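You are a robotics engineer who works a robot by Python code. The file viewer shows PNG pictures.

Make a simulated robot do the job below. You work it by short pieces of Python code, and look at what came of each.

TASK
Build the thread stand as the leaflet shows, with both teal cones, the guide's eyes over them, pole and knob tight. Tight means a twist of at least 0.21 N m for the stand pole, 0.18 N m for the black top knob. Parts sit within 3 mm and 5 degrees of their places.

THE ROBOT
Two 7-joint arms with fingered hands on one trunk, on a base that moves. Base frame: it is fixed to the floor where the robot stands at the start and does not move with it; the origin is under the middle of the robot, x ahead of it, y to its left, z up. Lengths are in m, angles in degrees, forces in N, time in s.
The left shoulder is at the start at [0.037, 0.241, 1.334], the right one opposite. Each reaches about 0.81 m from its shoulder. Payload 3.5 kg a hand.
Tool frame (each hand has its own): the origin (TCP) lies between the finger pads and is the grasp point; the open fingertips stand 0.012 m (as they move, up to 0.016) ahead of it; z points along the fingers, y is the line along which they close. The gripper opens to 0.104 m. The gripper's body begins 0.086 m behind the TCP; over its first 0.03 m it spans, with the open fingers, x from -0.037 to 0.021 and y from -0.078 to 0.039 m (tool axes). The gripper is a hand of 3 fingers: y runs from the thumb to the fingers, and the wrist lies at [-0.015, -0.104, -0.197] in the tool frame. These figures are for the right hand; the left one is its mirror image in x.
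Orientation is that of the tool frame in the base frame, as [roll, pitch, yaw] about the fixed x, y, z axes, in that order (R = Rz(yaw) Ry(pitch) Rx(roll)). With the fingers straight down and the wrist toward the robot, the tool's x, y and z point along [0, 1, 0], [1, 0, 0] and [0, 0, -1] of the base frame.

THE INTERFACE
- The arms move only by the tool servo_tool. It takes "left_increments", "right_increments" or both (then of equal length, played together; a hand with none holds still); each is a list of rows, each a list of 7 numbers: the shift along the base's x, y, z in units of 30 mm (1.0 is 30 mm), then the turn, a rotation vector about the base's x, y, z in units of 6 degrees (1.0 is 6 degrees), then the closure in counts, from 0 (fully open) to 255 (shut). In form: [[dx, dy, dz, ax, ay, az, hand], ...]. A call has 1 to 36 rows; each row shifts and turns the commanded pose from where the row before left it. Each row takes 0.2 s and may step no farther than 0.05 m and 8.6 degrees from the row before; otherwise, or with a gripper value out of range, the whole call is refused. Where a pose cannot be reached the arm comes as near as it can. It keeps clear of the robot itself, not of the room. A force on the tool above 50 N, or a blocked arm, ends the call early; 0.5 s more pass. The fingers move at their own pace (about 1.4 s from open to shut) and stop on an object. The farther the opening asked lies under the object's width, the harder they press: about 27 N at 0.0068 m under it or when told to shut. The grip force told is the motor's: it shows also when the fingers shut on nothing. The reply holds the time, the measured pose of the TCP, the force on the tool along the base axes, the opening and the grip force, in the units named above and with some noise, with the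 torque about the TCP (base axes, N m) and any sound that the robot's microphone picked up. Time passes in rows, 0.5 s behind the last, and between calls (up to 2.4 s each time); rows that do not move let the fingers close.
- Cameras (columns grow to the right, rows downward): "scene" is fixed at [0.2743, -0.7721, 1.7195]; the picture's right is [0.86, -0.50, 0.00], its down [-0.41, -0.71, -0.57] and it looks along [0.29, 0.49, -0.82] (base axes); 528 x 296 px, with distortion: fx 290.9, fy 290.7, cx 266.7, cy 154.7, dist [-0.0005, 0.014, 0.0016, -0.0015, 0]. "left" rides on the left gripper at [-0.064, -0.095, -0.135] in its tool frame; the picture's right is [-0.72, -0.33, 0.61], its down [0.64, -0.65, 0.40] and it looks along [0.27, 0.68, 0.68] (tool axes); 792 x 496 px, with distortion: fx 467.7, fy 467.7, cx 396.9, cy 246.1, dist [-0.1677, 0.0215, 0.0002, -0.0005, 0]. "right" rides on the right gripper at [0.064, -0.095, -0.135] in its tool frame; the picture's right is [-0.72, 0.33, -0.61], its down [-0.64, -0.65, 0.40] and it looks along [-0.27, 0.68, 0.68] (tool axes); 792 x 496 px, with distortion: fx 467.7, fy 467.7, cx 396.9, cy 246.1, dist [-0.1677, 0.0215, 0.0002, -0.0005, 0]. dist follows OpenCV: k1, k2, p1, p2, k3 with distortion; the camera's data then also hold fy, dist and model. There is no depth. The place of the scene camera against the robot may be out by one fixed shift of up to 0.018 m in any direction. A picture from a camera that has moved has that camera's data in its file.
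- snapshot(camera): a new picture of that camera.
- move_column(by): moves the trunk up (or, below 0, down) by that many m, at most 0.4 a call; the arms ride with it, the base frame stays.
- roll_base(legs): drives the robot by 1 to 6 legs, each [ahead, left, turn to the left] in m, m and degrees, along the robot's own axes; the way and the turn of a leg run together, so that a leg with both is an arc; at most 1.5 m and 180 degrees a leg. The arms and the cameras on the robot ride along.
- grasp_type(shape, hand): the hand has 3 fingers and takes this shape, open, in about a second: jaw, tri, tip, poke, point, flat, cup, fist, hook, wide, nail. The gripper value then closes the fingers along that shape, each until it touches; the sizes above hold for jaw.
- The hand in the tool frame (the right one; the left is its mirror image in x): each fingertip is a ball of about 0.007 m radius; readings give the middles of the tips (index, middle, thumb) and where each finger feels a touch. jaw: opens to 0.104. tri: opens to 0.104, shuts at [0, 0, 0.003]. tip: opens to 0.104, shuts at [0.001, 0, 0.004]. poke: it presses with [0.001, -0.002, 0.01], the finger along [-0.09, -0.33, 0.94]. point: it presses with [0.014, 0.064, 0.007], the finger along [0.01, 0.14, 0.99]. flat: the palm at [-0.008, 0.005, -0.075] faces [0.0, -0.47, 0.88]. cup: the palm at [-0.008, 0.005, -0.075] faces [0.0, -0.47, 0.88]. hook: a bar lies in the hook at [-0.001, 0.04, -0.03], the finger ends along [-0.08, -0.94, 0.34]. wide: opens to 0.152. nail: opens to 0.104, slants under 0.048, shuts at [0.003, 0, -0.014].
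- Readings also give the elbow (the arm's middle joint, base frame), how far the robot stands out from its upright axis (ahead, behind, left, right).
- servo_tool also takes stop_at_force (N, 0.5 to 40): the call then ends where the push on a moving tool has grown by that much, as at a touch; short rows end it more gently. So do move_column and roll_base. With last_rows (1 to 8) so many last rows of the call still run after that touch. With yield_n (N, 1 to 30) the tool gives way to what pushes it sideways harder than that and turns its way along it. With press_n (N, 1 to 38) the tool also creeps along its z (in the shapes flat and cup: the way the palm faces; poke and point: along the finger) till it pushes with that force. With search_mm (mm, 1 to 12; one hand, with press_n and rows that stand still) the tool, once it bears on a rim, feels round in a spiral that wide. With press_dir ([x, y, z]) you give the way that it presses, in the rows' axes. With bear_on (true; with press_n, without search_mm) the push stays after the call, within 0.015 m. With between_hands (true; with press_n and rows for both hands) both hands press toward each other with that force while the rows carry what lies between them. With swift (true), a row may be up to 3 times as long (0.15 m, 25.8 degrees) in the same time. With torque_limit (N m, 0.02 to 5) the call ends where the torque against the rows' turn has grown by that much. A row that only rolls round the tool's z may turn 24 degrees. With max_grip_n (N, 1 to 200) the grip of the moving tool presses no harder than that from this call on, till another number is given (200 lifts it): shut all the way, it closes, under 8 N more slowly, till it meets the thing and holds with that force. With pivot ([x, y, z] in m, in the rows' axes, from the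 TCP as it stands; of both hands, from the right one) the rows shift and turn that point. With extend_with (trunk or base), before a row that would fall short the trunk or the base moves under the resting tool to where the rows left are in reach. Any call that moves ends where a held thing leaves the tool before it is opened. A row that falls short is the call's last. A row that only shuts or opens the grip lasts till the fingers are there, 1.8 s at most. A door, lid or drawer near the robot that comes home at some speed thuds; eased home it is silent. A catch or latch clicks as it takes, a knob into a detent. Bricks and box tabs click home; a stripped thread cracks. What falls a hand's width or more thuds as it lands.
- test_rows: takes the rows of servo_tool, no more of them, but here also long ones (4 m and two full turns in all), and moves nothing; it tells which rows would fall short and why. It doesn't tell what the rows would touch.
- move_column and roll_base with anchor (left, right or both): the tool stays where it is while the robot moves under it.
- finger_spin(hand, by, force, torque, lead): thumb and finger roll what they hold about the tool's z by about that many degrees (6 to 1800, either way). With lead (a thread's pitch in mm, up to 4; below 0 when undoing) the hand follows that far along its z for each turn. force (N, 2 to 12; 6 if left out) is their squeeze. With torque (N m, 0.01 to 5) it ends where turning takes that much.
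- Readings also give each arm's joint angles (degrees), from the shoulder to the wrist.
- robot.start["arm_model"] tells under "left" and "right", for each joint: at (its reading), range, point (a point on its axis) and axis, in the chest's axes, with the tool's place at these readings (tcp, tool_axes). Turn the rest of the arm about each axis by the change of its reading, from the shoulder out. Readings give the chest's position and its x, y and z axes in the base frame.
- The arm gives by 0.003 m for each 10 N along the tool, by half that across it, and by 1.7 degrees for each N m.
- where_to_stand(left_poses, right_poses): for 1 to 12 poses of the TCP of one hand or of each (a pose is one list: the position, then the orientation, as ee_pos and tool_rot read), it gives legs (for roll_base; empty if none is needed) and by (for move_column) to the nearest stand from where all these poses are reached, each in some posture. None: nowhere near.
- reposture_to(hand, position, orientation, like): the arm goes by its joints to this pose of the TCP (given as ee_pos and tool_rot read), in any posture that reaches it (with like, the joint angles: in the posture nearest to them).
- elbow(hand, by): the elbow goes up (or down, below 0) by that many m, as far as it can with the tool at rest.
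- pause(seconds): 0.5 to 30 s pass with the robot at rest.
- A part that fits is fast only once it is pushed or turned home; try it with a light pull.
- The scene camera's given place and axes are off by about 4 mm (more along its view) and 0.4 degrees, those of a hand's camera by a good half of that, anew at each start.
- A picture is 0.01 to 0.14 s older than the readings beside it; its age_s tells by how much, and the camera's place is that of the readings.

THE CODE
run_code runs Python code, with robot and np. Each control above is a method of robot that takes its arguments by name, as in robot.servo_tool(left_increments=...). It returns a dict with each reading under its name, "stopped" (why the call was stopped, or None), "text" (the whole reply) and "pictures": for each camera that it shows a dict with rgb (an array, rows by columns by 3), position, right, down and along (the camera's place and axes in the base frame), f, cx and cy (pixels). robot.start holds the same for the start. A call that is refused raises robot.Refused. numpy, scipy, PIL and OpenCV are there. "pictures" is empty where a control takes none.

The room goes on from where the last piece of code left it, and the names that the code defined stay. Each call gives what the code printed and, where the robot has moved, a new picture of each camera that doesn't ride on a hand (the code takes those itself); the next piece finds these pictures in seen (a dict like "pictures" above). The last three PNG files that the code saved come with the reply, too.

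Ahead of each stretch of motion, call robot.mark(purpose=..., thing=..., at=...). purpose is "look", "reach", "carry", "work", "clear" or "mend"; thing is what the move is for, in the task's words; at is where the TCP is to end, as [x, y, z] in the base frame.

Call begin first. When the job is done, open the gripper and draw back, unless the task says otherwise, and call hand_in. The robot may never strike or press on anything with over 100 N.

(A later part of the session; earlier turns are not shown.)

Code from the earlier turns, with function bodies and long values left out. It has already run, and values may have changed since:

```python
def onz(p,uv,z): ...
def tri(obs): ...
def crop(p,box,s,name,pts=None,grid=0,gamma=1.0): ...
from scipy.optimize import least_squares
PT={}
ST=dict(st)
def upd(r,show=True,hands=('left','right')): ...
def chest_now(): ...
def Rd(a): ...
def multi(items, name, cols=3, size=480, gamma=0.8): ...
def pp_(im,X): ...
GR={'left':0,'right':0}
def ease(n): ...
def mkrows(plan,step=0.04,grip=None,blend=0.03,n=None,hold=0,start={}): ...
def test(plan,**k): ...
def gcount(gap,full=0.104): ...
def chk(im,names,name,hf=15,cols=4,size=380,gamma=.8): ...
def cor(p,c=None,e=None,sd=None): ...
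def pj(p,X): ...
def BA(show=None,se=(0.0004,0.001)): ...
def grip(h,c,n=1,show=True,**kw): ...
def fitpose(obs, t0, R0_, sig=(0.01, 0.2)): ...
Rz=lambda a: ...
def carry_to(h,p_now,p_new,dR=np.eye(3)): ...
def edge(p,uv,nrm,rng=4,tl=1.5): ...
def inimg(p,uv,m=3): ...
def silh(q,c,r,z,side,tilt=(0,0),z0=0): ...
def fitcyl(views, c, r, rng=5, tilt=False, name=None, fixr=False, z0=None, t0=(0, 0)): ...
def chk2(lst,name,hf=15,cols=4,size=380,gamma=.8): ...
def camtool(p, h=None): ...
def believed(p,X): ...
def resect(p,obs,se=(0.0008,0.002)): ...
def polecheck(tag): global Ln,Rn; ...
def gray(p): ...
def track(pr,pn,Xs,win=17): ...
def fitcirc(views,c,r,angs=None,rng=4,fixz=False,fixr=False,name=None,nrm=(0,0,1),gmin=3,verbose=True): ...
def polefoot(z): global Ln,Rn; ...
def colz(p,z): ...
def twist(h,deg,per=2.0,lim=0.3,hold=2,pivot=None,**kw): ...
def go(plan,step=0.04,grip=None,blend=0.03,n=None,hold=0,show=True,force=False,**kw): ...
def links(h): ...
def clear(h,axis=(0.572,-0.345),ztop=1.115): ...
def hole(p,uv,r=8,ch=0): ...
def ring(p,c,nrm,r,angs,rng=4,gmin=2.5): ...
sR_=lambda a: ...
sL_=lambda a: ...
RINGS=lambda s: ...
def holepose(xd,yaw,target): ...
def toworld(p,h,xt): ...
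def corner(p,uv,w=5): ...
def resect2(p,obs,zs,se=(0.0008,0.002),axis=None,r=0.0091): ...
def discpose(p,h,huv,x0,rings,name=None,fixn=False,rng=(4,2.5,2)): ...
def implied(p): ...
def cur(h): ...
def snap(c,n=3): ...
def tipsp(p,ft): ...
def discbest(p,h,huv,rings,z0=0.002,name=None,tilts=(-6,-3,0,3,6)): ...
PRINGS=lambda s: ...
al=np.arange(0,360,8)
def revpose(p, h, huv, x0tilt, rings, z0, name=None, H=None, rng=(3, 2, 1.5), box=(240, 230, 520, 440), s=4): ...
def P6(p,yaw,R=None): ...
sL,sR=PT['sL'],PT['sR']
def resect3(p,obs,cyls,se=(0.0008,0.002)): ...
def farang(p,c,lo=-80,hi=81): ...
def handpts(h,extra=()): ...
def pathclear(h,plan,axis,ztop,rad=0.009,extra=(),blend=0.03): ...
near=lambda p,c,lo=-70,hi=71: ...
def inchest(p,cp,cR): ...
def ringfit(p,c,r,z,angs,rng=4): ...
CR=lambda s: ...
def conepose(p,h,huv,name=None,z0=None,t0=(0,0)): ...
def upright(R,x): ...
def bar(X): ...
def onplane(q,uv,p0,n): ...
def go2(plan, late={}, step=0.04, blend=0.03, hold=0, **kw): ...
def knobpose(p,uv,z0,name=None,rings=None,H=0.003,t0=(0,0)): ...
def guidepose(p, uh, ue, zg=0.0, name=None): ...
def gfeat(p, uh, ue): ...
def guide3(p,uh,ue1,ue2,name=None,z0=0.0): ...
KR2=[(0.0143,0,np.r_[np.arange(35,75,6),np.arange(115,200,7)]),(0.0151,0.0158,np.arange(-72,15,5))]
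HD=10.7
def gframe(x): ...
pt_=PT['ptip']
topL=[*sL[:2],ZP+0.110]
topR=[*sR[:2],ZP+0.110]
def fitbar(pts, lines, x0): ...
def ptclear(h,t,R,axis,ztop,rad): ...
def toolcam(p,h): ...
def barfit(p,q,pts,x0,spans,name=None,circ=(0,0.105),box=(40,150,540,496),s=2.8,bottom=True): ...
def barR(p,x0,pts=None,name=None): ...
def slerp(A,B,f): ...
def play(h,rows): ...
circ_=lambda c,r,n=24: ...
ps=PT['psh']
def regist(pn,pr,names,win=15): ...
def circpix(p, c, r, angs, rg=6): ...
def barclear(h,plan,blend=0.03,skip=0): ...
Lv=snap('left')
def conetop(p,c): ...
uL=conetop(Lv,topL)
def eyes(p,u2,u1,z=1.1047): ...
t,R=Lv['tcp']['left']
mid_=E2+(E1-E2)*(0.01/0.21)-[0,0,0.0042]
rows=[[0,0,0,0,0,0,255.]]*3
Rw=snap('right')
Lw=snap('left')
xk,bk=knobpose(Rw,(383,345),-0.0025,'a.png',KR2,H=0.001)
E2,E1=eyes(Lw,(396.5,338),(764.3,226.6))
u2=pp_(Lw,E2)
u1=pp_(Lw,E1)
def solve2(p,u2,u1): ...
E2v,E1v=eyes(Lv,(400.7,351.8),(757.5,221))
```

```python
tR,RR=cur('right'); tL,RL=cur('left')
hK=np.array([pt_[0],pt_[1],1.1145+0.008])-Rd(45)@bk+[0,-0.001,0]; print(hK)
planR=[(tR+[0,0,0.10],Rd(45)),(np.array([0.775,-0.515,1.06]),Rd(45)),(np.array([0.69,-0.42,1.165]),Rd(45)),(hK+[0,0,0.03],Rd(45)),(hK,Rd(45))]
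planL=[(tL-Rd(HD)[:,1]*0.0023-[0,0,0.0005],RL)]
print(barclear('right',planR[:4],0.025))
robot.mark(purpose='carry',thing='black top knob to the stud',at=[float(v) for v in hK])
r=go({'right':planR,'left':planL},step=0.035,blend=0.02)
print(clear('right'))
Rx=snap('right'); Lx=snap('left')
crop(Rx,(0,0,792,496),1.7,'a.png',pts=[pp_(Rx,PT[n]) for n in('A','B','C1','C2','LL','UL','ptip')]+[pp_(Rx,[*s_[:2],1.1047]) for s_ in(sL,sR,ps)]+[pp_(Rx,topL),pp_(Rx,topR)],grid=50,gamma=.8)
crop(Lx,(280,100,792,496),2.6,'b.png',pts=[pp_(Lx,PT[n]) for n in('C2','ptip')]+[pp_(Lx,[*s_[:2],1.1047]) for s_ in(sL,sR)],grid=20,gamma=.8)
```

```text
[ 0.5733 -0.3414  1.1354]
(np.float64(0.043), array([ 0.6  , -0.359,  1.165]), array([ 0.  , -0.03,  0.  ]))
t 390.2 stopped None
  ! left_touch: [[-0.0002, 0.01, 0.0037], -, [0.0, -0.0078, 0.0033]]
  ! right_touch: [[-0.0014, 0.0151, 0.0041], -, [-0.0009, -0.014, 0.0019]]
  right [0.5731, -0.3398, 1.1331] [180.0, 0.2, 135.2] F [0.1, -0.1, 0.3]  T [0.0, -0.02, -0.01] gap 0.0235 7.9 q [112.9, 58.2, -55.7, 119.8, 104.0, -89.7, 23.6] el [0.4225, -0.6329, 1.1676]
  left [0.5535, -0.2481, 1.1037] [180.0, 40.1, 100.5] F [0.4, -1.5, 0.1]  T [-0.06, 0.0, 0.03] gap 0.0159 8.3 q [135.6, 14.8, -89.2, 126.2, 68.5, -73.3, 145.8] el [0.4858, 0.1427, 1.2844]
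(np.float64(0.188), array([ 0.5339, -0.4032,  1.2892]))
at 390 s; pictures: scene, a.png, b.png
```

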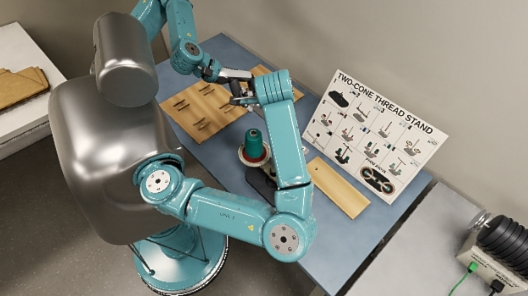

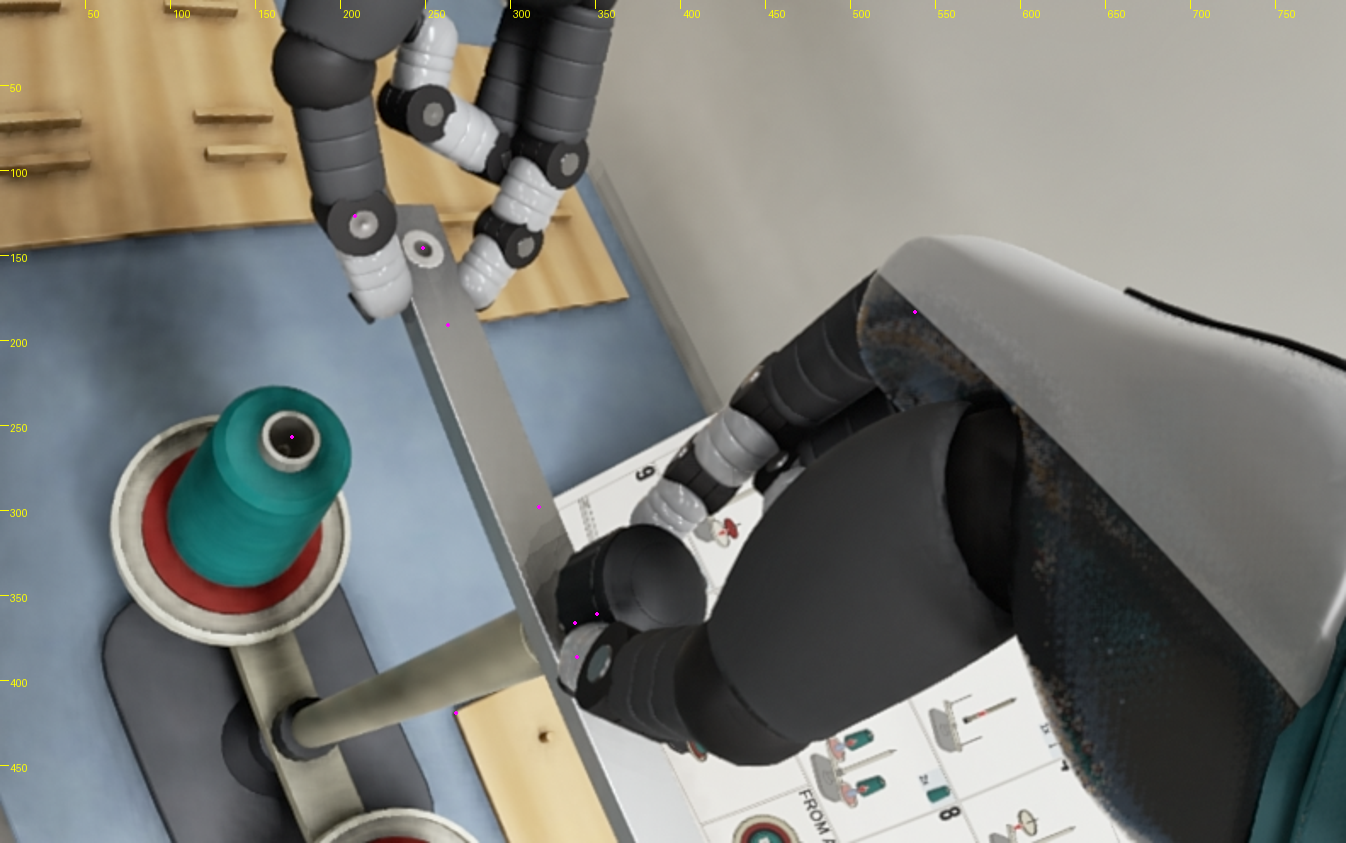

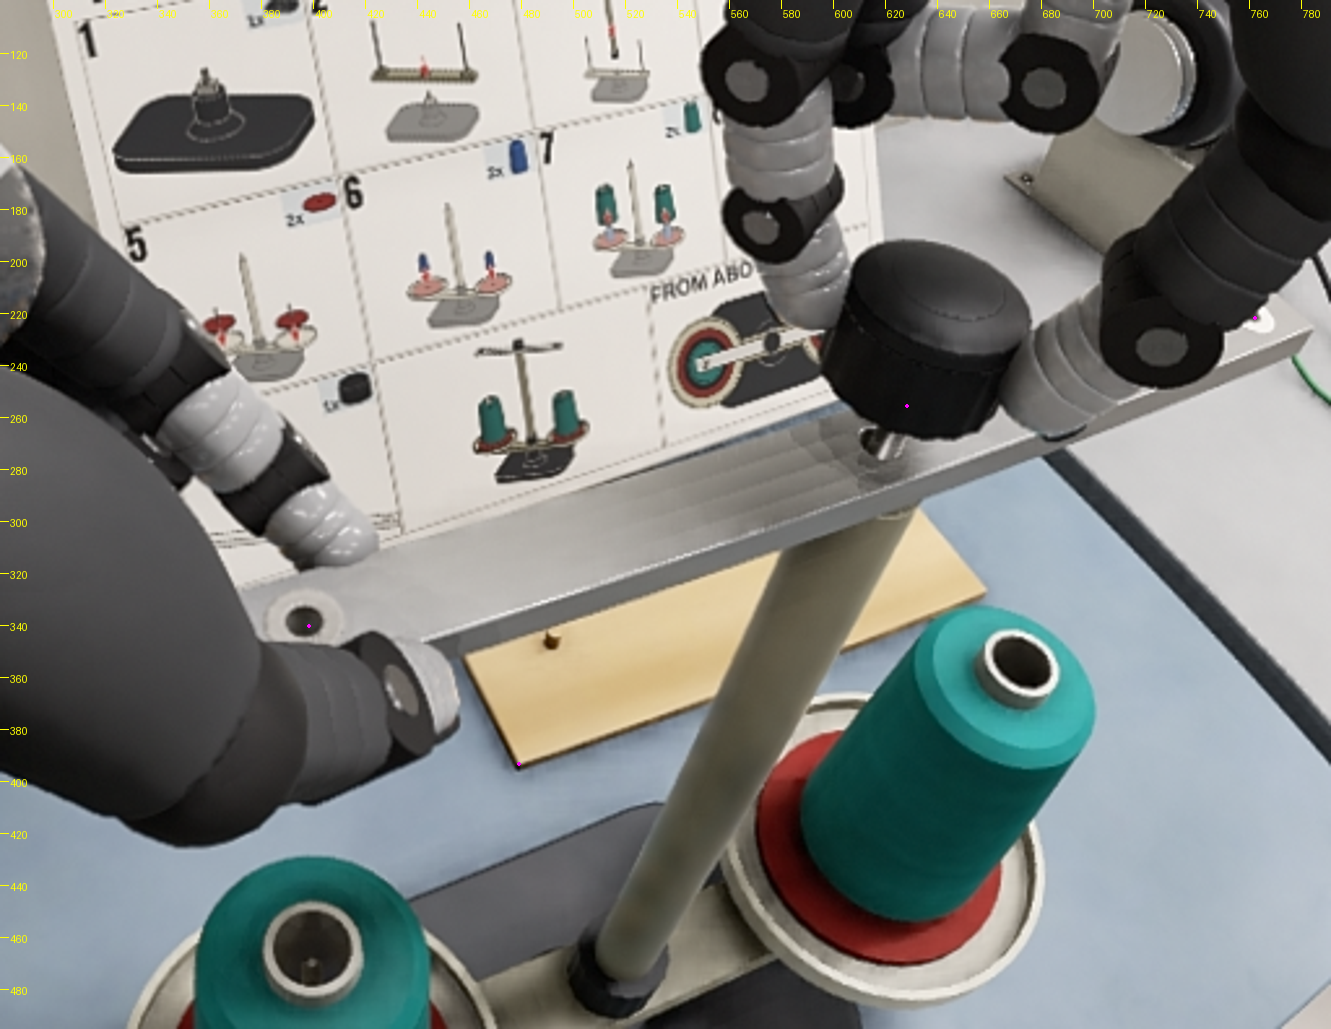

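```python
topLm=np.array(topL)+[0.0001,-0.0005,0.0003]; topRm=np.array(topR)+[0.0002,0.0004,0.0008]
print('check topL in Lv',pp_(Lv,topLm),uL)
track(Lv,Lx,['C2','UL','UR',sL,topLm,topRm,[ps[0],ps[1],0.865]],win=17)
print(pp_(Lx,PT['ptip']))
its=[(Rx,pp_(Rx,PT['C2']),10,[pp_(Rx,PT['C2'])]),(Rx,pp_(Rx,sL),22,[pp_(Rx,sL),pp_(Rx,topLm)]),(Rx,(249,146),18,None),(Lx,(632,240),50,[pp_(Lx,[ps[0],ps[1],z]) for z in(1.1047,1.1145,1.12,1.136)]),(Rx,(360,345),65,[pp_(Rx,[ps[0],ps[1],z]) for z in(1.0965,1.1047,1.1145,1.12,1.136)])]
print([np.round(i[1],1).tolist() for i in its]); multi(its,'a.png',cols=3,size=520,gamma=.6)
xk,bk=knobpose(Rx,(385,347),-0.003,'b.png',KR2,H=0.001)
```

```text
check topL in Lv [400.8343 468.8508] [400.4731 469.0073]
track [[0.8999999761581421, 0.4000000059604645], [1.2999999523162842, 1.399999976158142], [-34.5, 23.899999618530273], [1.2999999523162842, 0.5], [1.2999999523162842, 0.699999988079071], [0.30000001192092896, 0.800000011920929], [1.100000023841858, 0.699999988079071]] [ 4.8  2.  83.5  3.5  3.6  4.   3. ]
resect [-7.3  9.4 -1.9] [-0.91 -1.6  -1.76] [ -5.5   4.8  -6.6   9.1  20.8 -12.8   1.9   0.1   2.1  -0.4  -7.4  -2.4  -2.7   0.8]
[624.2353 249.305 ]
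[[268.0, 418.8], [168.0, 262.0], [249, 146], [632, 240], [360, 345]]
top(tool) [-0.0015 -0.0028 -0.0025] tilt [-1.33 -1.52] bottom [-0.0019 -0.0024  0.0133] n 38 med 0.23
at 390 s; pictures: a.png, b.png
```

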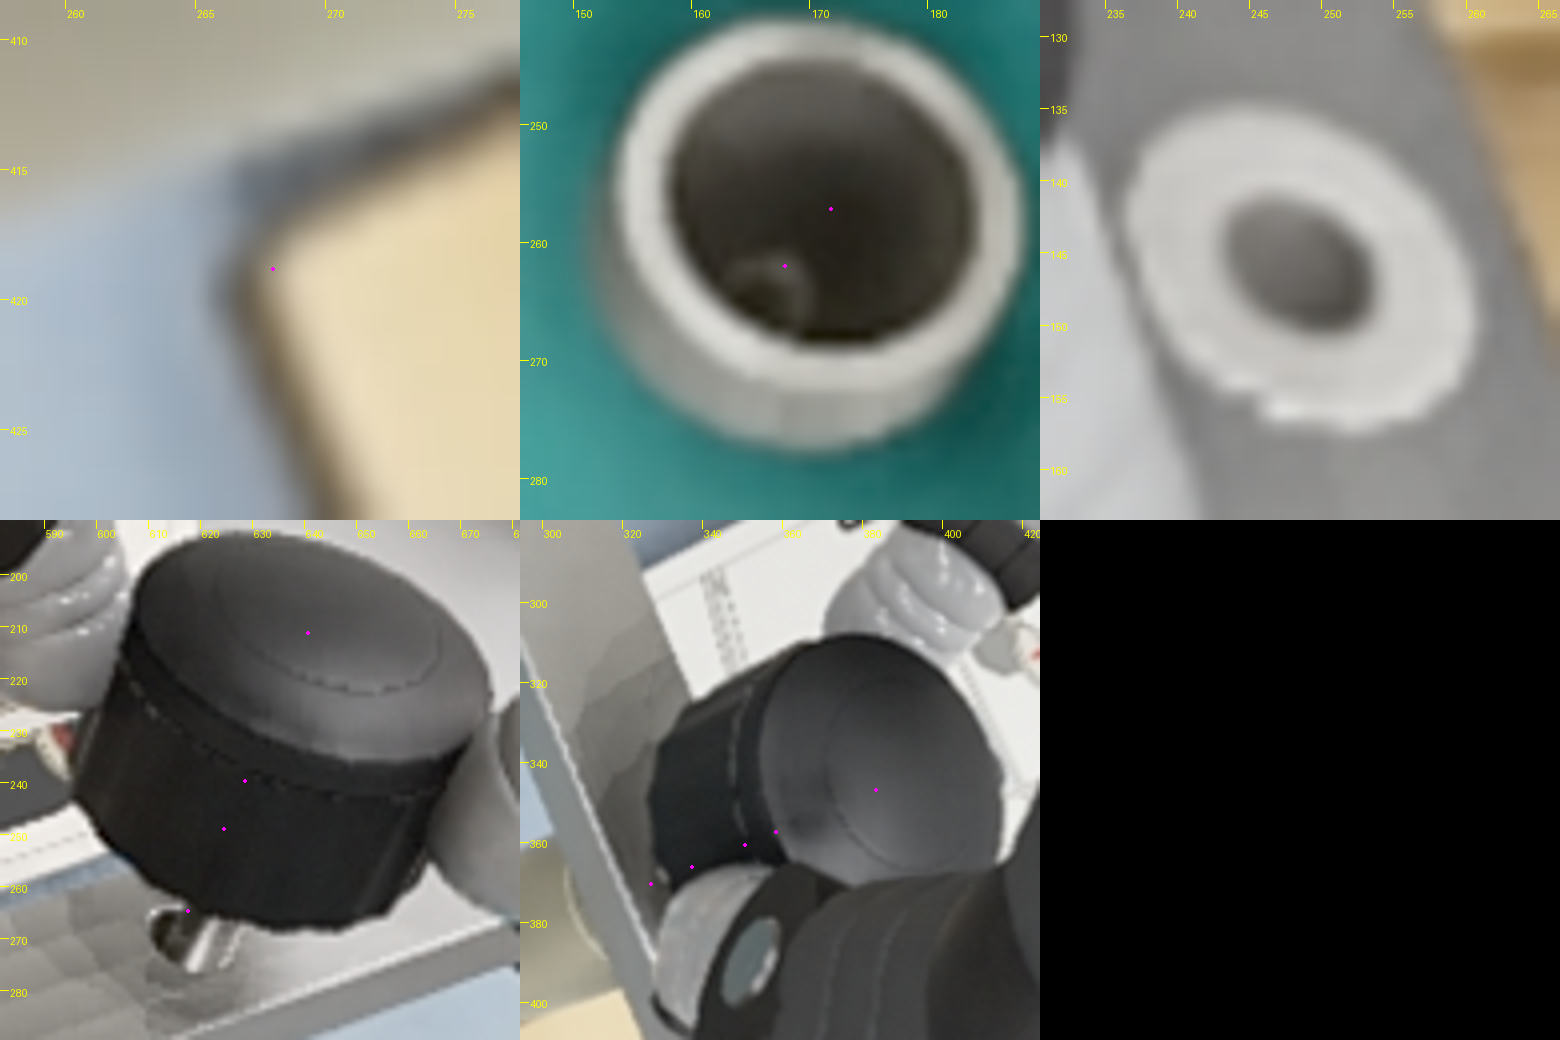

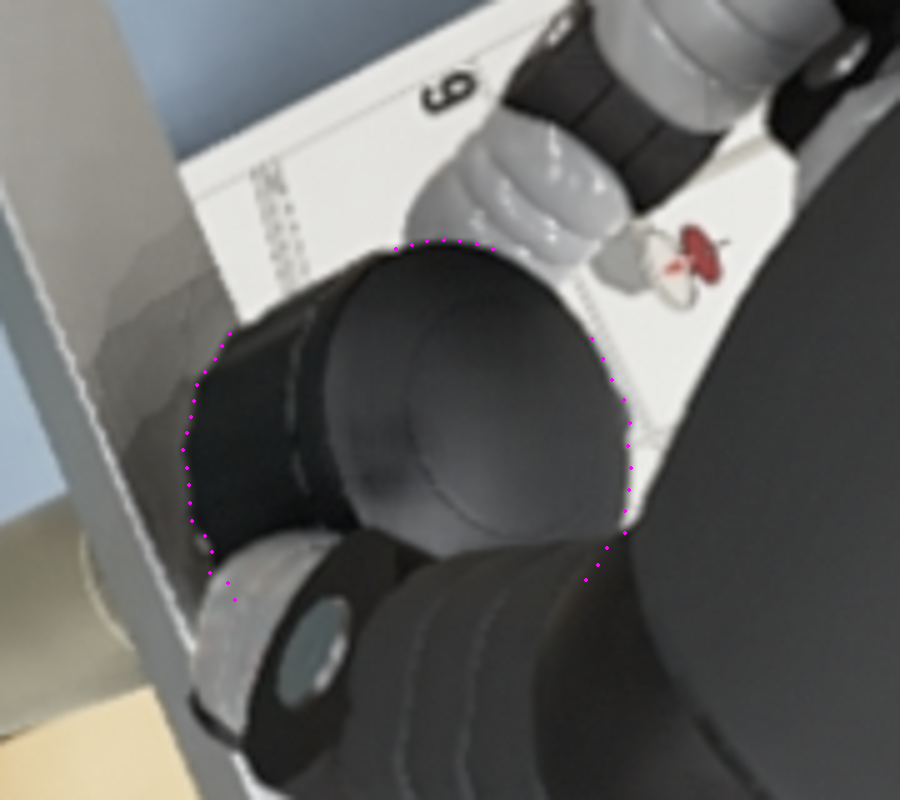

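```python
track(Lv,Lx,['C2','UL',sL,topLm,topRm,[ps[0],ps[1],0.865],[ps[0]-0.002,ps[1],1.098]],win=17)
resect3(Rx,[('C2',(267.0,418.4)),(topLm,(171.2,256.6))],[(ps[:2],0.0091,np.arange(0.90,1.085,0.02),0.4,4)],se=(0.002,0.002))
Ee,rs=tri([(cor(Rx),(248.5,145.7)),(cor(Lx),hole(Lx,(396.5,338),11))]); print('left eye',Ee-[sL[0],sL[1],1.1047],rs)
kb=toworld(Rx,'right',bk); kt=toworld(Rx,'right',xk[:3]); print(kb,kt)
xb_=fitcirc([(Lx,near(Lx,kb,-75,76)),(Rx,near(Rx,kb,-10,70))],kb,0.0151,rng=4,name='a.png')
xb_=fitcirc([(Lx,near(Lx,kb,-75,76)),(Rx,near(Rx,kb,-70,10))],kb,0.0151,rng=4,name='c.png')
xt_=fitcirc([(Lx,np.r_[near(Lx,kt,-80,81)])],kt,0.0143,rng=3,fixz=True,fixr=True)
multi([(Lx,(632,240),50,[pp_(Lx,[ps[0],ps[1],z]) for z in(1.1047,1.1145,kb[2],kt[2])]+[pp_(Lx,x) for x in circ_([ps[0],ps[1],kb[2]],0.0151)]),(Rx,(360,345),65,[pp_(Rx,x) for x in circ_(ps,0.0091)]+[pp_(Rx,x) for x in circ_([ps[0],ps[1],kb[2]],0.0151)])],'b.png',cols=2,size=720,gamma=.6)
```

```text
track [[0.8999999761581421, 0.4000000059604645], [1.2999999523162842, 1.399999976158142], [1.2999999523162842, 0.5], [1.2999999523162842, 0.699999988079071], [0.30000001192092896, 0.800000011920929], [1.100000023841858, 0.699999988079071], [-76.5999984741211, 22.399999618530273]] [ 4.8  2.   3.5  3.6  4.   3.  47.1]
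resect [ -6.9 -25.7  22.3] [3.65 0.37 0.63] [  2.4  -2.5  -2.2  15.2 -10.5  -0.9 -11.8  -0.3 -15.5   0.9  -5.8  -4.   35.   -5.8]
resect [ 0.7  0.5 -1.3] [-0.06 -0.05 -0.01] [ 0.5  0.6 -0.2  0.2] edges 20 [ 0.6 -0.4  0.8 -0.3 -1.5 -0.4 -1.2 -0.5  0.1 -0.7  0.2  0.2  0.3  0.5  0.4 -2.7  0.4 -1.4  0.6  0.1]
left eye [-0.0093 -0.0147  0.0198] [[3.5, -1.1], [1.0, 3.7]]
[ 0.5742 -0.3422  1.1184] [ 0.5736 -0.3422  1.1342]
circle [ 0.5743 -0.3427  1.1181] r 0.0149 n 35 med 0.62
circle [ 0.5732 -0.3418  1.1182] r 0.0142 n 41 med 0.36
circle [ 0.5748 -0.3425  1.1342] r 0.0143 n 26 med 0.86
at 390 s; pictures: a.png, c.png, b.png
```

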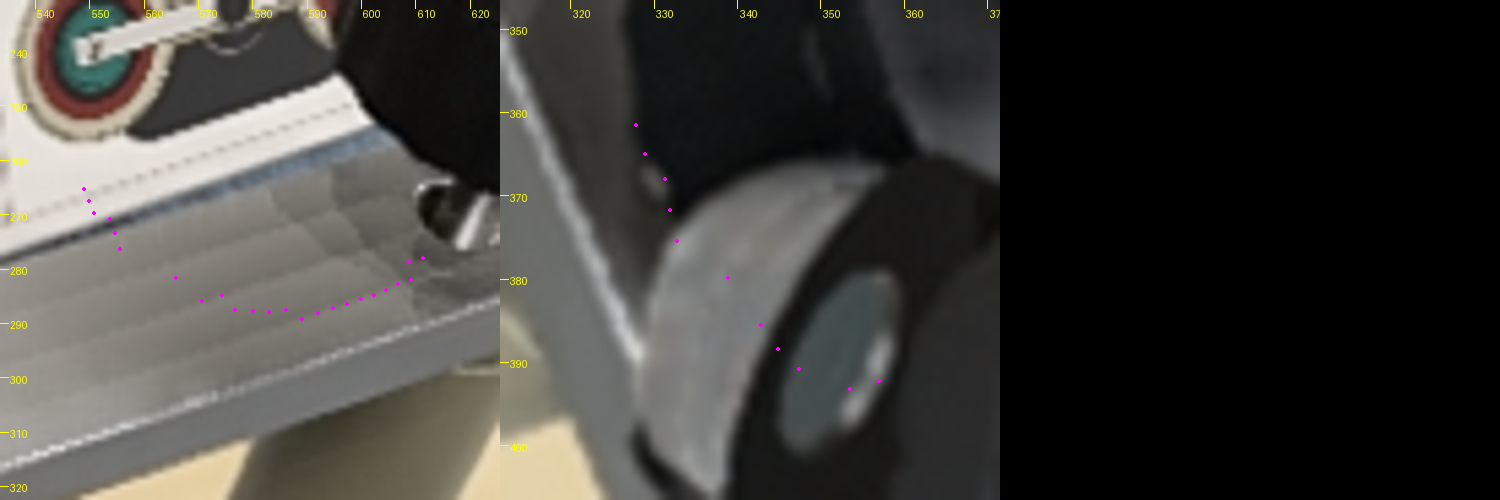

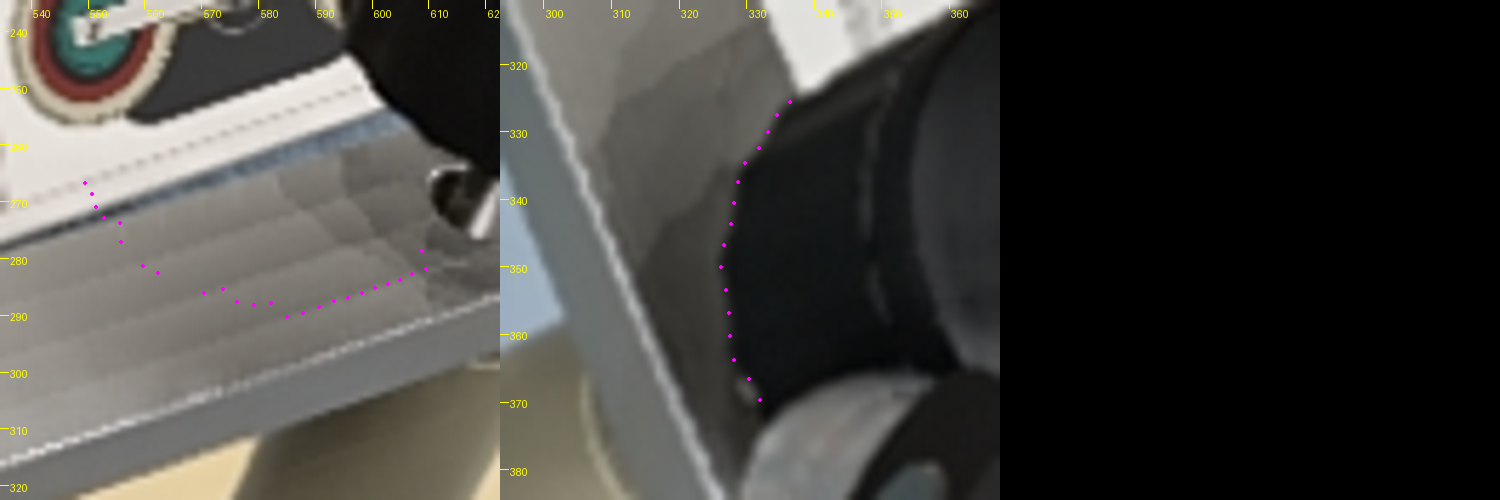

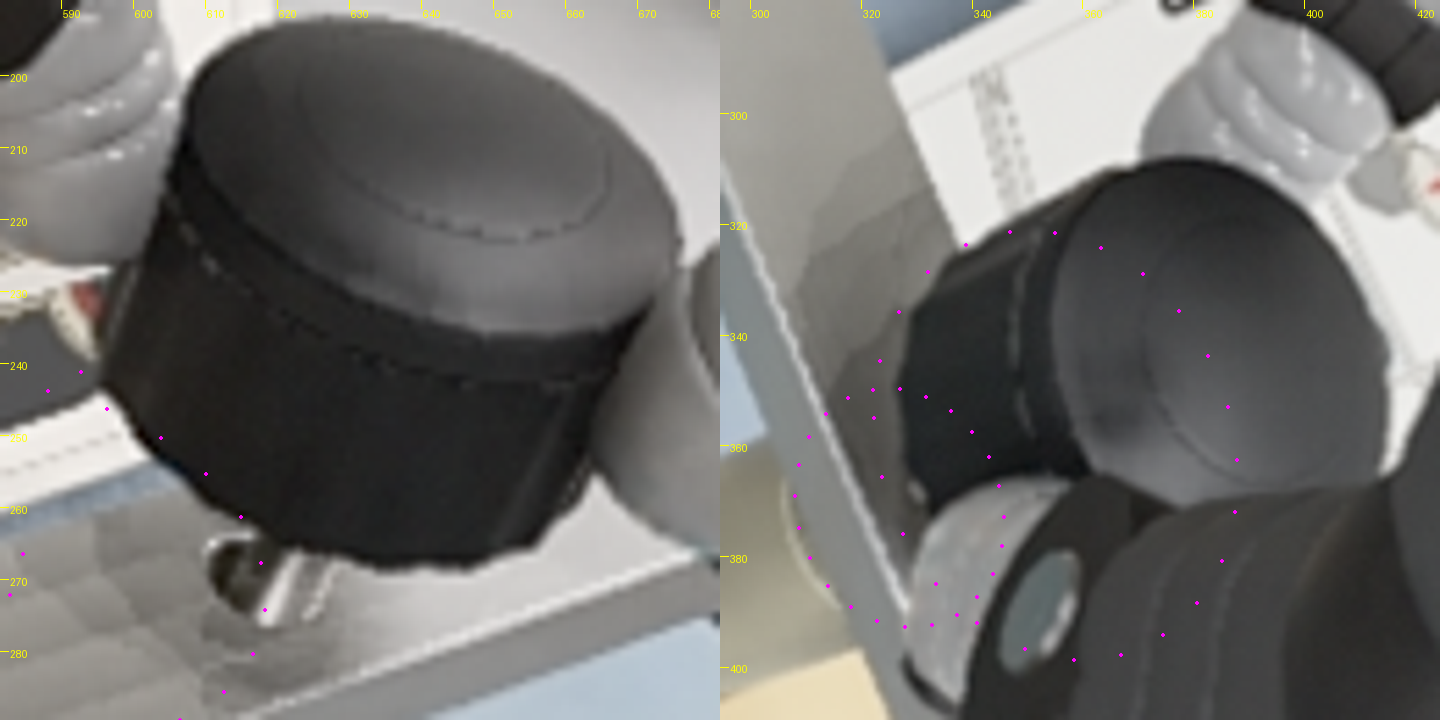

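```python
track(Lv,Lx,['C2','UL',sL,topLm,topRm,[ps[0],ps[1],0.865]],win=17)
def resect4(p,obs,cyls,rims,se=(0.002,0.002)):
    q=cor(p); E=[]
    for axis,r,zs,wt,rg in cyls:
        Ei=[]
        for z in zs:
            for sd in(-1,1):
                X,ax=silh(q,axis,r,z,sd); uv=pj(q,X); d=pj(q,X+0.002*ax)-uv; d/=np.linalg.norm(d); n_=np.array([-d[1],d[0]])
                if inimg(p,uv):
                    e,g=edge(p,uv,n_,rg)
                    if g>3: Ei.append((X,n_,e))
        w=wt*np.sqrt(max(len(Ei),1)/4); E+=[(*e,w) for e in Ei]
    def res(e):
        q=cor(p,e=e); o=[(pj(q,np.array(PT[n] if isinstance(n,str) else n))-uv)/0.5 for n,uv in obs]+[[(pj(q,X)-u)@n_/w for X,n_,u,w in E]]
        o+=[[(np.linalg.norm(onz(q,uv,c[2])[:2]-c[:2])-r)/0.0002 for c,r,uv in rims]]
        return np.concatenate(o+[e[:3]/se[0],e[3:]/se[1]])
    s=least_squares(res,np.zeros(6),x_scale=.001,loss='soft_l1'); p['e']=s.x
    print('resect',np.round(s.x[:3]*1000,1),np.round(np.degrees(s.x[3:]),2),np.round(s.fun[:2*len(obs)]*.5,1),'rim',np.round(s.fun[-6-len(rims):-6]*.2,2))
crop(Rx,(296,355,330,400),16,'c.png',grid=5,gamma=.7)
resect4(Rx,[('C2',(267.0,418.4)),(topLm,(171.2,256.6))],[(ps[:2],0.0091,np.arange(0.90,1.085,0.02),0.4,3)],[(ps,0.009,uv) for uv in[(306.0,372),(307.5,378.3),(311.5,385),(315,388.5)]])
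Ee,rs=tri([(cor(Rx),(248.5,145.7)),(cor(Lx),hole(Lx,(396.5,338),11))]); print('left eye',Ee-[sL[0],sL[1],1.1047],rs)
kb=toworld(Rx,'right',bk); kt=toworld(Rx,'right',xk[:3]); print(kb,kt)
xb_=fitcirc([(Lx,near(Lx,kb,-75,76)),(Rx,near(Rx,kb,-70,0))],kb,0.0151,rng=4,fixr=True,name='a.png')
multi([(Lx,(632,240),50,[pp_(Lx,[ps[0],ps[1],z]) for z in(1.1047,1.1145,kb[2],kt[2])]+[pp_(Lx,x) for x in circ_([ps[0],ps[1],xb_[2]],0.0151)]),(Rx,(360,345),65,[pp_(Rx,x) for x in circ_(ps,0.009)]+[pp_(Rx,x) for x in circ_([ps[0],ps[1],xb_[2]],0.0151)])],'b.png',cols=2,size=720,gamma=.6)
```

```text
track [[0.8999999761581421, 0.4000000059604645], [1.2999999523162842, 1.399999976158142], [1.2999999523162842, 0.5], [1.2999999523162842, 0.699999988079071], [0.30000001192092896, 0.800000011920929], [1.100000023841858, 0.699999988079071]] [4.8 2.  3.5 3.6 4.  3. ]
resect [-0.2  0.2 -0.1] [ 0.1  -0.09 -0.08] [ 0.  -0.   0.1 -0.3  0.   0.1  0.   0.   0.1  0.3 -0.3 -0.3]
resect [ 1.3  0.4 -0.1] [-0.06  0.04  0.03] [ 0.3  0.7 -0.9  0.8] rim [ 0.12  0.09 -0.03 -0.07]
left eye [ 0.0013  0.0009 -0.0016] [[-1.4, 0.4], [-0.4, -1.7]]
[ 0.5746 -0.3423  1.1195] [ 0.5741 -0.3422  1.1353]
circle [ 0.5741 -0.3427  1.1194] r 0.0151 n 45 med 0.26
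at 390 s; pictures: c.png, a.png, b.png
```

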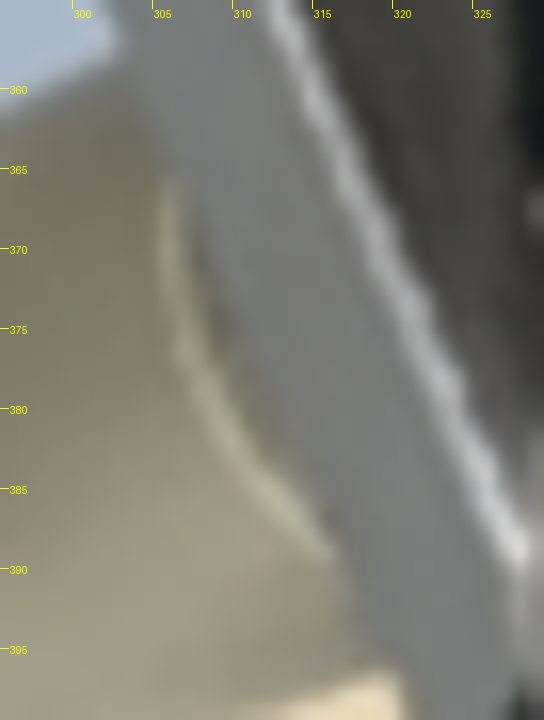

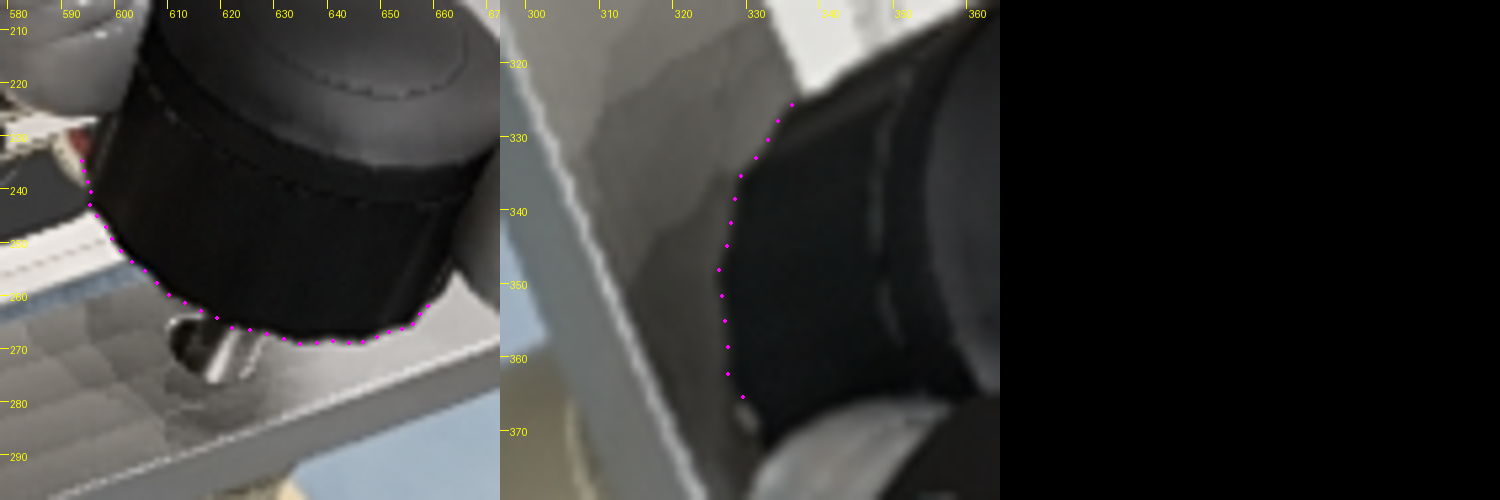

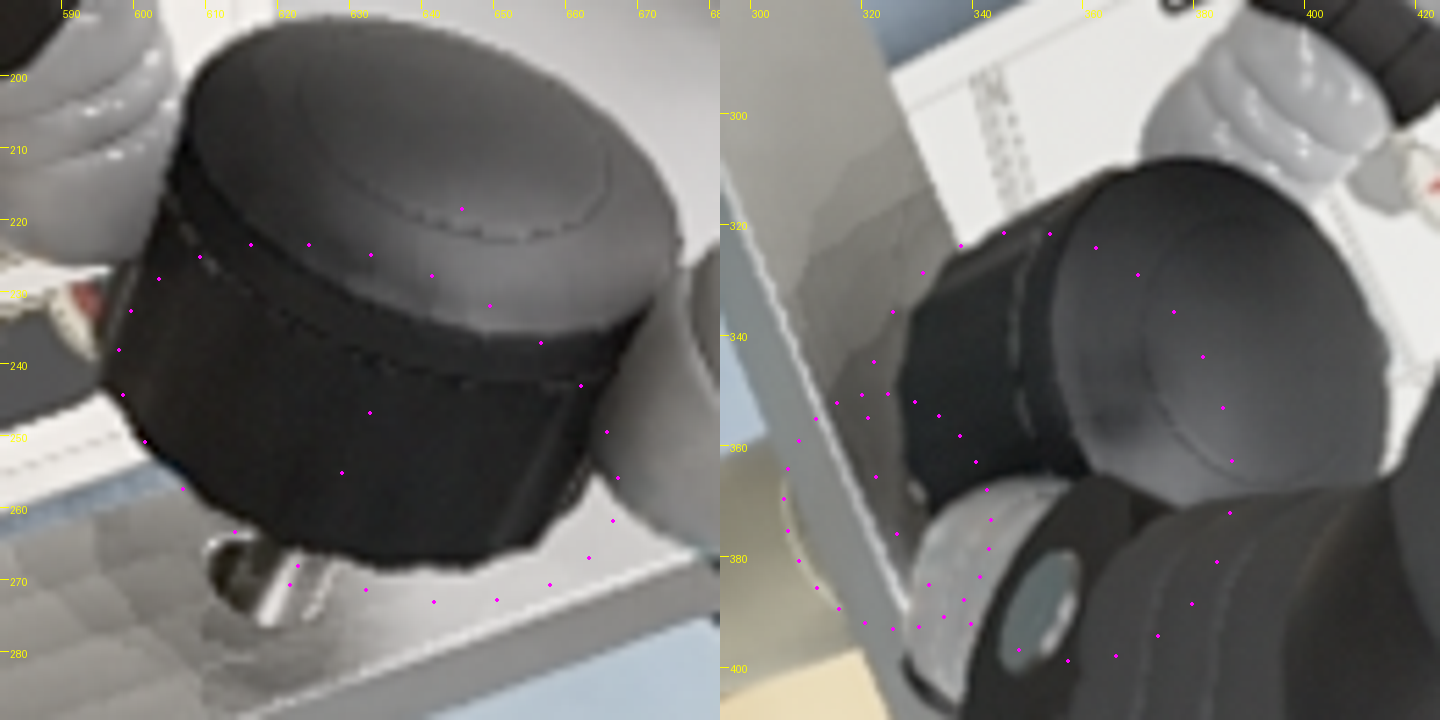

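```python
robot.mark(purpose='carry',thing='black top knob onto the stud',at=[0.5705,-0.3405,1.124])
g=255.
rows=[[-0.0015/0.03,-0.0004/0.03,-0.0005/0.03,0,0,0,g],[-0.001/0.03,-0.0003/0.03,-0.001/0.03,0,0,0,g]]+[[0,0,-0.0017/0.03,0,0,0,g]]*7
r=upd(robot.servo_tool(right_increments=rows,stop_at_force=3))
Ry=snap('right'); Ly=snap('left'); Ly['e']=Lx['e']
print(pp_(Ly,PT['C2'])-pp_(Lx,PT['C2']),pp_(Ly,PT['ptip'])-pp_(Lx,PT['ptip']))
xk,bk=knobpose(Ry,(385,347),-0.003,None,KR2,H=0.001)
Ly2=dict(Lx,rgb=Ly['rgb'])
multi([(Ly2,(632,250),50,[pp_(Lx,x) for z in(1.1125,) for x in circ_([ps[0],ps[1],z],0.0151)]),(Ry,(360,345),65,None)],'b.png',cols=2,size=720,gamma=.6)
```

```text
t 392.2 stopped stopped in row 8 (right hand): the force on the tool changed by as much as was asked; the commanded pose now lies on the row's line, as far along as the tool got
  ! left_touch: [[-0.0002, 0.01, 0.004], -, [0.0, -0.0083, 0.0023]]
  ! right_touch: [[-0.001, 0.0145, 0.0043], -, [-0.0024, -0.0141, 0.0018]]
  left [0.5545, -0.2474, 1.104] [180.0, 40.1, 100.5] F [-0.8, -0.6, 0.4]  T [0.01, -0.02, 0.0] gap 0.0159 7.7 q [135.7, 14.7, -89.1, 126.1, 68.7, -73.3, 145.8] el [0.4864, 0.1412, 1.2848]
  right [0.5706, -0.3429, 1.1266] [180.0, 0.1, 135.2] F [0.2, 1.1, -1.0]  T [-0.03, -0.03, -0.02] gap 0.0255 8.3 q [111.9, 59.5, -55.6, 121.3, 103.9, -88.8, 23.5] el [0.4193, -0.6397, 1.1638]
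[-0.2957  0.2338] [-1.909   0.6453]
top(tool) [-0.002  -0.0022 -0.003 ] tilt [0.56 1.54] bottom [-0.0016 -0.0023  0.0128] n 38 med 0.21
at 392 s; pictures: scene, b.png
```

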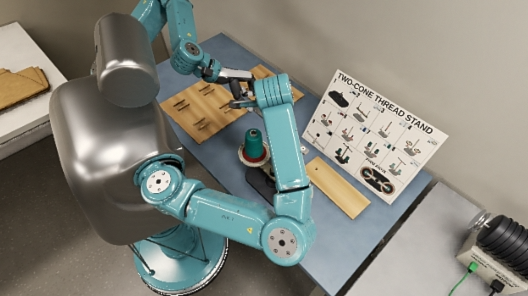

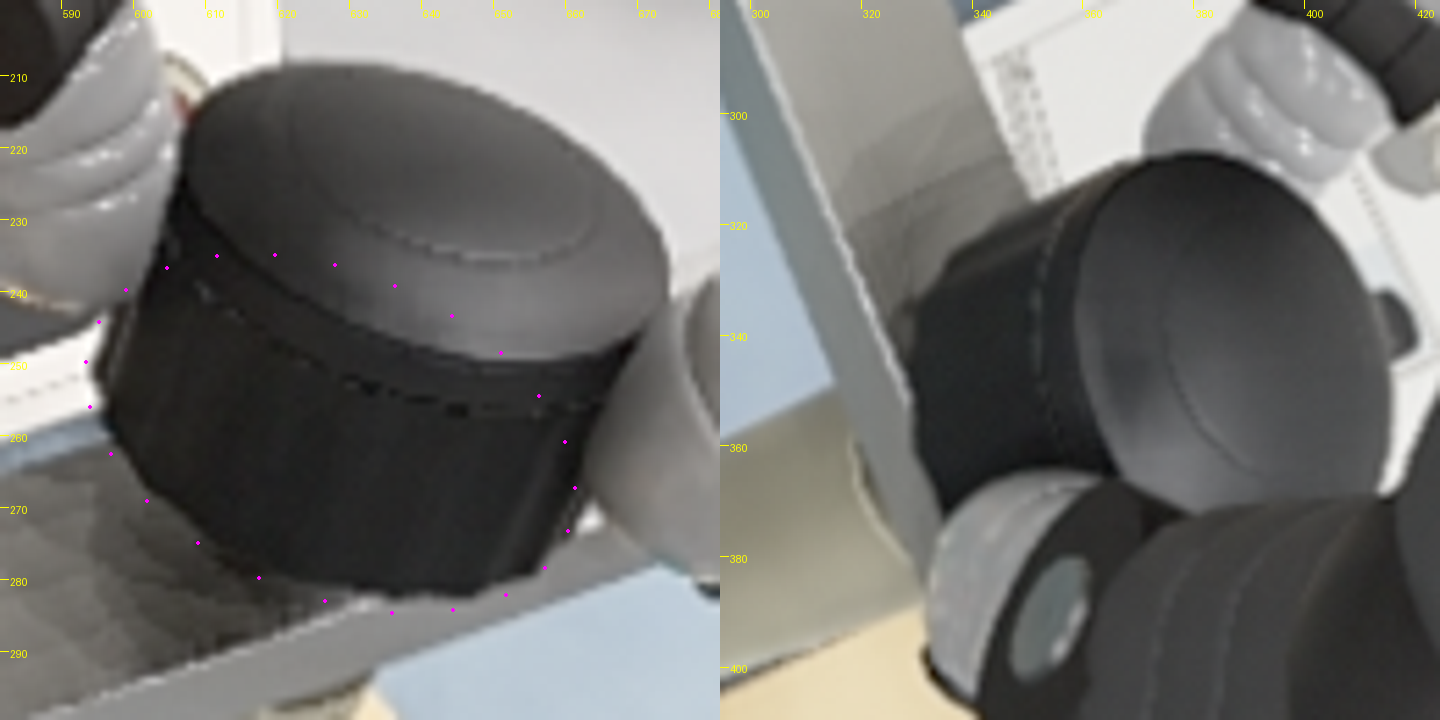

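```python
robot.mark(purpose='work',thing='black top knob (start the thread)',at=[0.5706,-0.3425,1.125])
t,R=cur('right'); piv=R@np.array([-0.0016,0,0.005])
rows=[[0,0,0,0,0,0,255.]]*2+[[0,0,0,0,0,-5/6,255.]]*5+[[0,0,0,0,0,0,255.]]*2
r=upd(robot.servo_tool(right_increments=rows,press_n=3,pivot=list(map(float,piv))))
print([l for l in r['text'].split('\n') if not l.startswith(('left_','right_'))])
Rz_=snap('right'); Lz=snap('left'); Lz2=dict(Lx,rgb=Lz['rgb'])
multi([(Lz2,(632,250),50,[pp_(Lx,x) for z in(1.1125,) for x in circ_([ps[0],ps[1],z],0.0151)]),(Rz_,(360,345),65,None)],'b.png',cols=2,size=720,gamma=.6)
xk,bk=knobpose(Rz_,(386,345),-0.003,None,KR2,H=0.001)
```

```text
t 394.3 stopped None
  ! left_touch: [[0.0001, 0.01, 0.0036], -, [-0.0003, -0.0078, 0.0026]]
  ! right_touch: [[-0.0009, 0.0148, 0.0036], -, [-0.0008, -0.0139, 0.0018]]
  left [0.5545, -0.2474, 1.1038] [-179.9, 40.1, 100.5] F [1.4, -2.0, 0.1] [0.66, -2.1, 0.26] T [-0.01, 0.03, 0.04] gap 0.0163 7.6 q [135.7, 14.7, -89.1, 126.1, 68.6, -73.3, 145.8] el [0.4824, 0.1406, 1.2821]
  right [0.5712, -0.3411, 1.1229] [179.9, 0.3, 109.8] F [-0.3, 2.5, 3.3] [0.17, 2.89, 2.95] T [0.06, -0.07, 0.02] gap 0.0256 7.8 q [117.2, 56.5, -59.6, 127.8, 93.3, -96.8, 53.7] el [0.4292, -0.6261, 1.1782]
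['t: 394.3', "right joints allow a turn about the tool's z of: [150.0, -190.0]", 'trunk travel left (down, up): [-0.215, 0.539]', 'robot x, y, heading: [0.1511, -0.153, 0.7]', 'stands out: [0.466, 0.24, 0.35, 0.548]', 'chest position: [0.2239, -0.1544, 1.1225]', 'chest axes: [[0.9785, 0.0165, -0.2057], [-0.0169, 0.9999, -0.0002], [0.2056, 0.0036, 0.9786]]']
top(tool) [-0.0012 -0.0022 -0.0035] tilt [-1.08 -1.24] bottom [-0.0016 -0.0019  0.0123] n 38 med 0.19
at 394 s; pictures: scene, b.png
```

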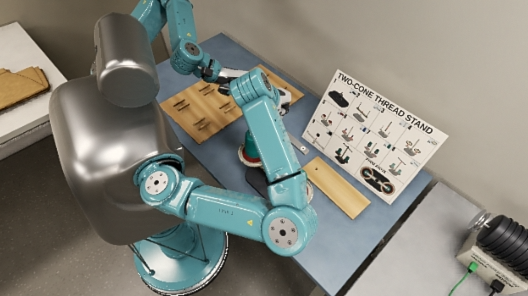

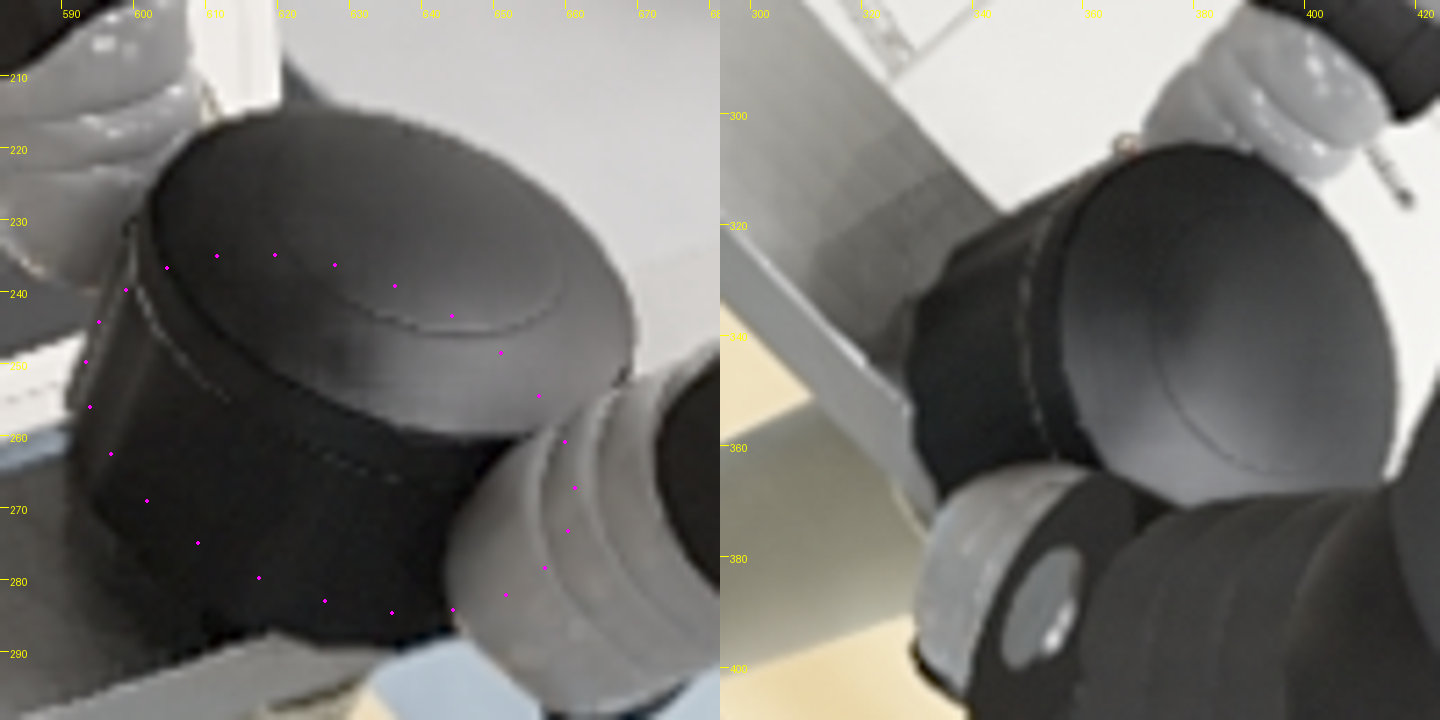

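```python
grip('right',gcount(0.036),1,show=False)
Ra=snap('right'); KR3=[(0.0143,0,np.r_[np.arange(35,75,6),np.arange(115,200,7)]),(0.0151,0.0158,np.arange(-90,15,5))]
xk,bk=knobpose(Ra,(386,344),-0.003,'a.png',KR3,H=0.001)
t,R=Ra['tcp']['right']; kc_=t+R@((xk[:3]+bk)/2); print(kc_,ST['right_contact_force'],ST['left_contact_force'])
pS=kc_-Rd(45)@np.array([0.0003,-0.0024,0.005]); print(t,pS)
r=go({'right':[(pS,Rd(45))]},step=0.03)
Rb2_=snap('right'); xk,bk=knobpose(Rb2_,(381,342),-0.003,'b.png',KR3,H=0.001)
La=snap('left'); La2=dict(Lx,rgb=La['rgb'])
xb_=fitcirc([(La2,near(La2,ps,-70,71))],[ps[0],ps[1],1.11],0.0151,rng=5,fixr=True)
crop(La2,(360,170,792,400),3,'c.png',pts=[pp_(Lx,x) for x in circ_([ps[0],ps[1],1.1095],0.0151)]+[pp_(Lx,[*s_[:2],1.1047]) for s_ in(sL,sR)],gamma=.6)
```

```text
top(tool) [ 0.0007 -0.0034 -0.009 ] tilt [6.52 2.5 ] bottom [ 0.0014 -0.0052  0.0067] n 41 med 0.46
[ 0.5663 -0.343   1.1219] [-0.1, -0.3, 0.5] [-0.3, -1.8, -0.2]
[ 0.5707 -0.3425  1.1207] [ 0.5682 -0.3415  1.1269]
t 397.5 stopped None
  ! left_touch: [[-0.0001, 0.0102, 0.0044], -, [-0.0003, -0.0078, 0.003]]
  right [0.5674, -0.3417, 1.1287] [-179.9, 0.4, 135.0] F [0.9, -0.2, 0.2]  T [-0.01, 0.02, 0.02] gap 0.0339 0.1 q [111.1, 58.7, -54.1, 121.7, 103.4, -89.9, 24.6] el [0.4254, -0.6368, 1.1623]
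top(tool) [-0.0016 -0.0034 -0.0031] tilt [0.22 7.  ] bottom [ 0.0003 -0.0035  0.0126] n 41 med 0.58
circle [ 0.5735 -0.3446  1.1061] r 0.0151 n 27 med 0.24
at 397 s; pictures: scene, a.png, b.png, c.png
```

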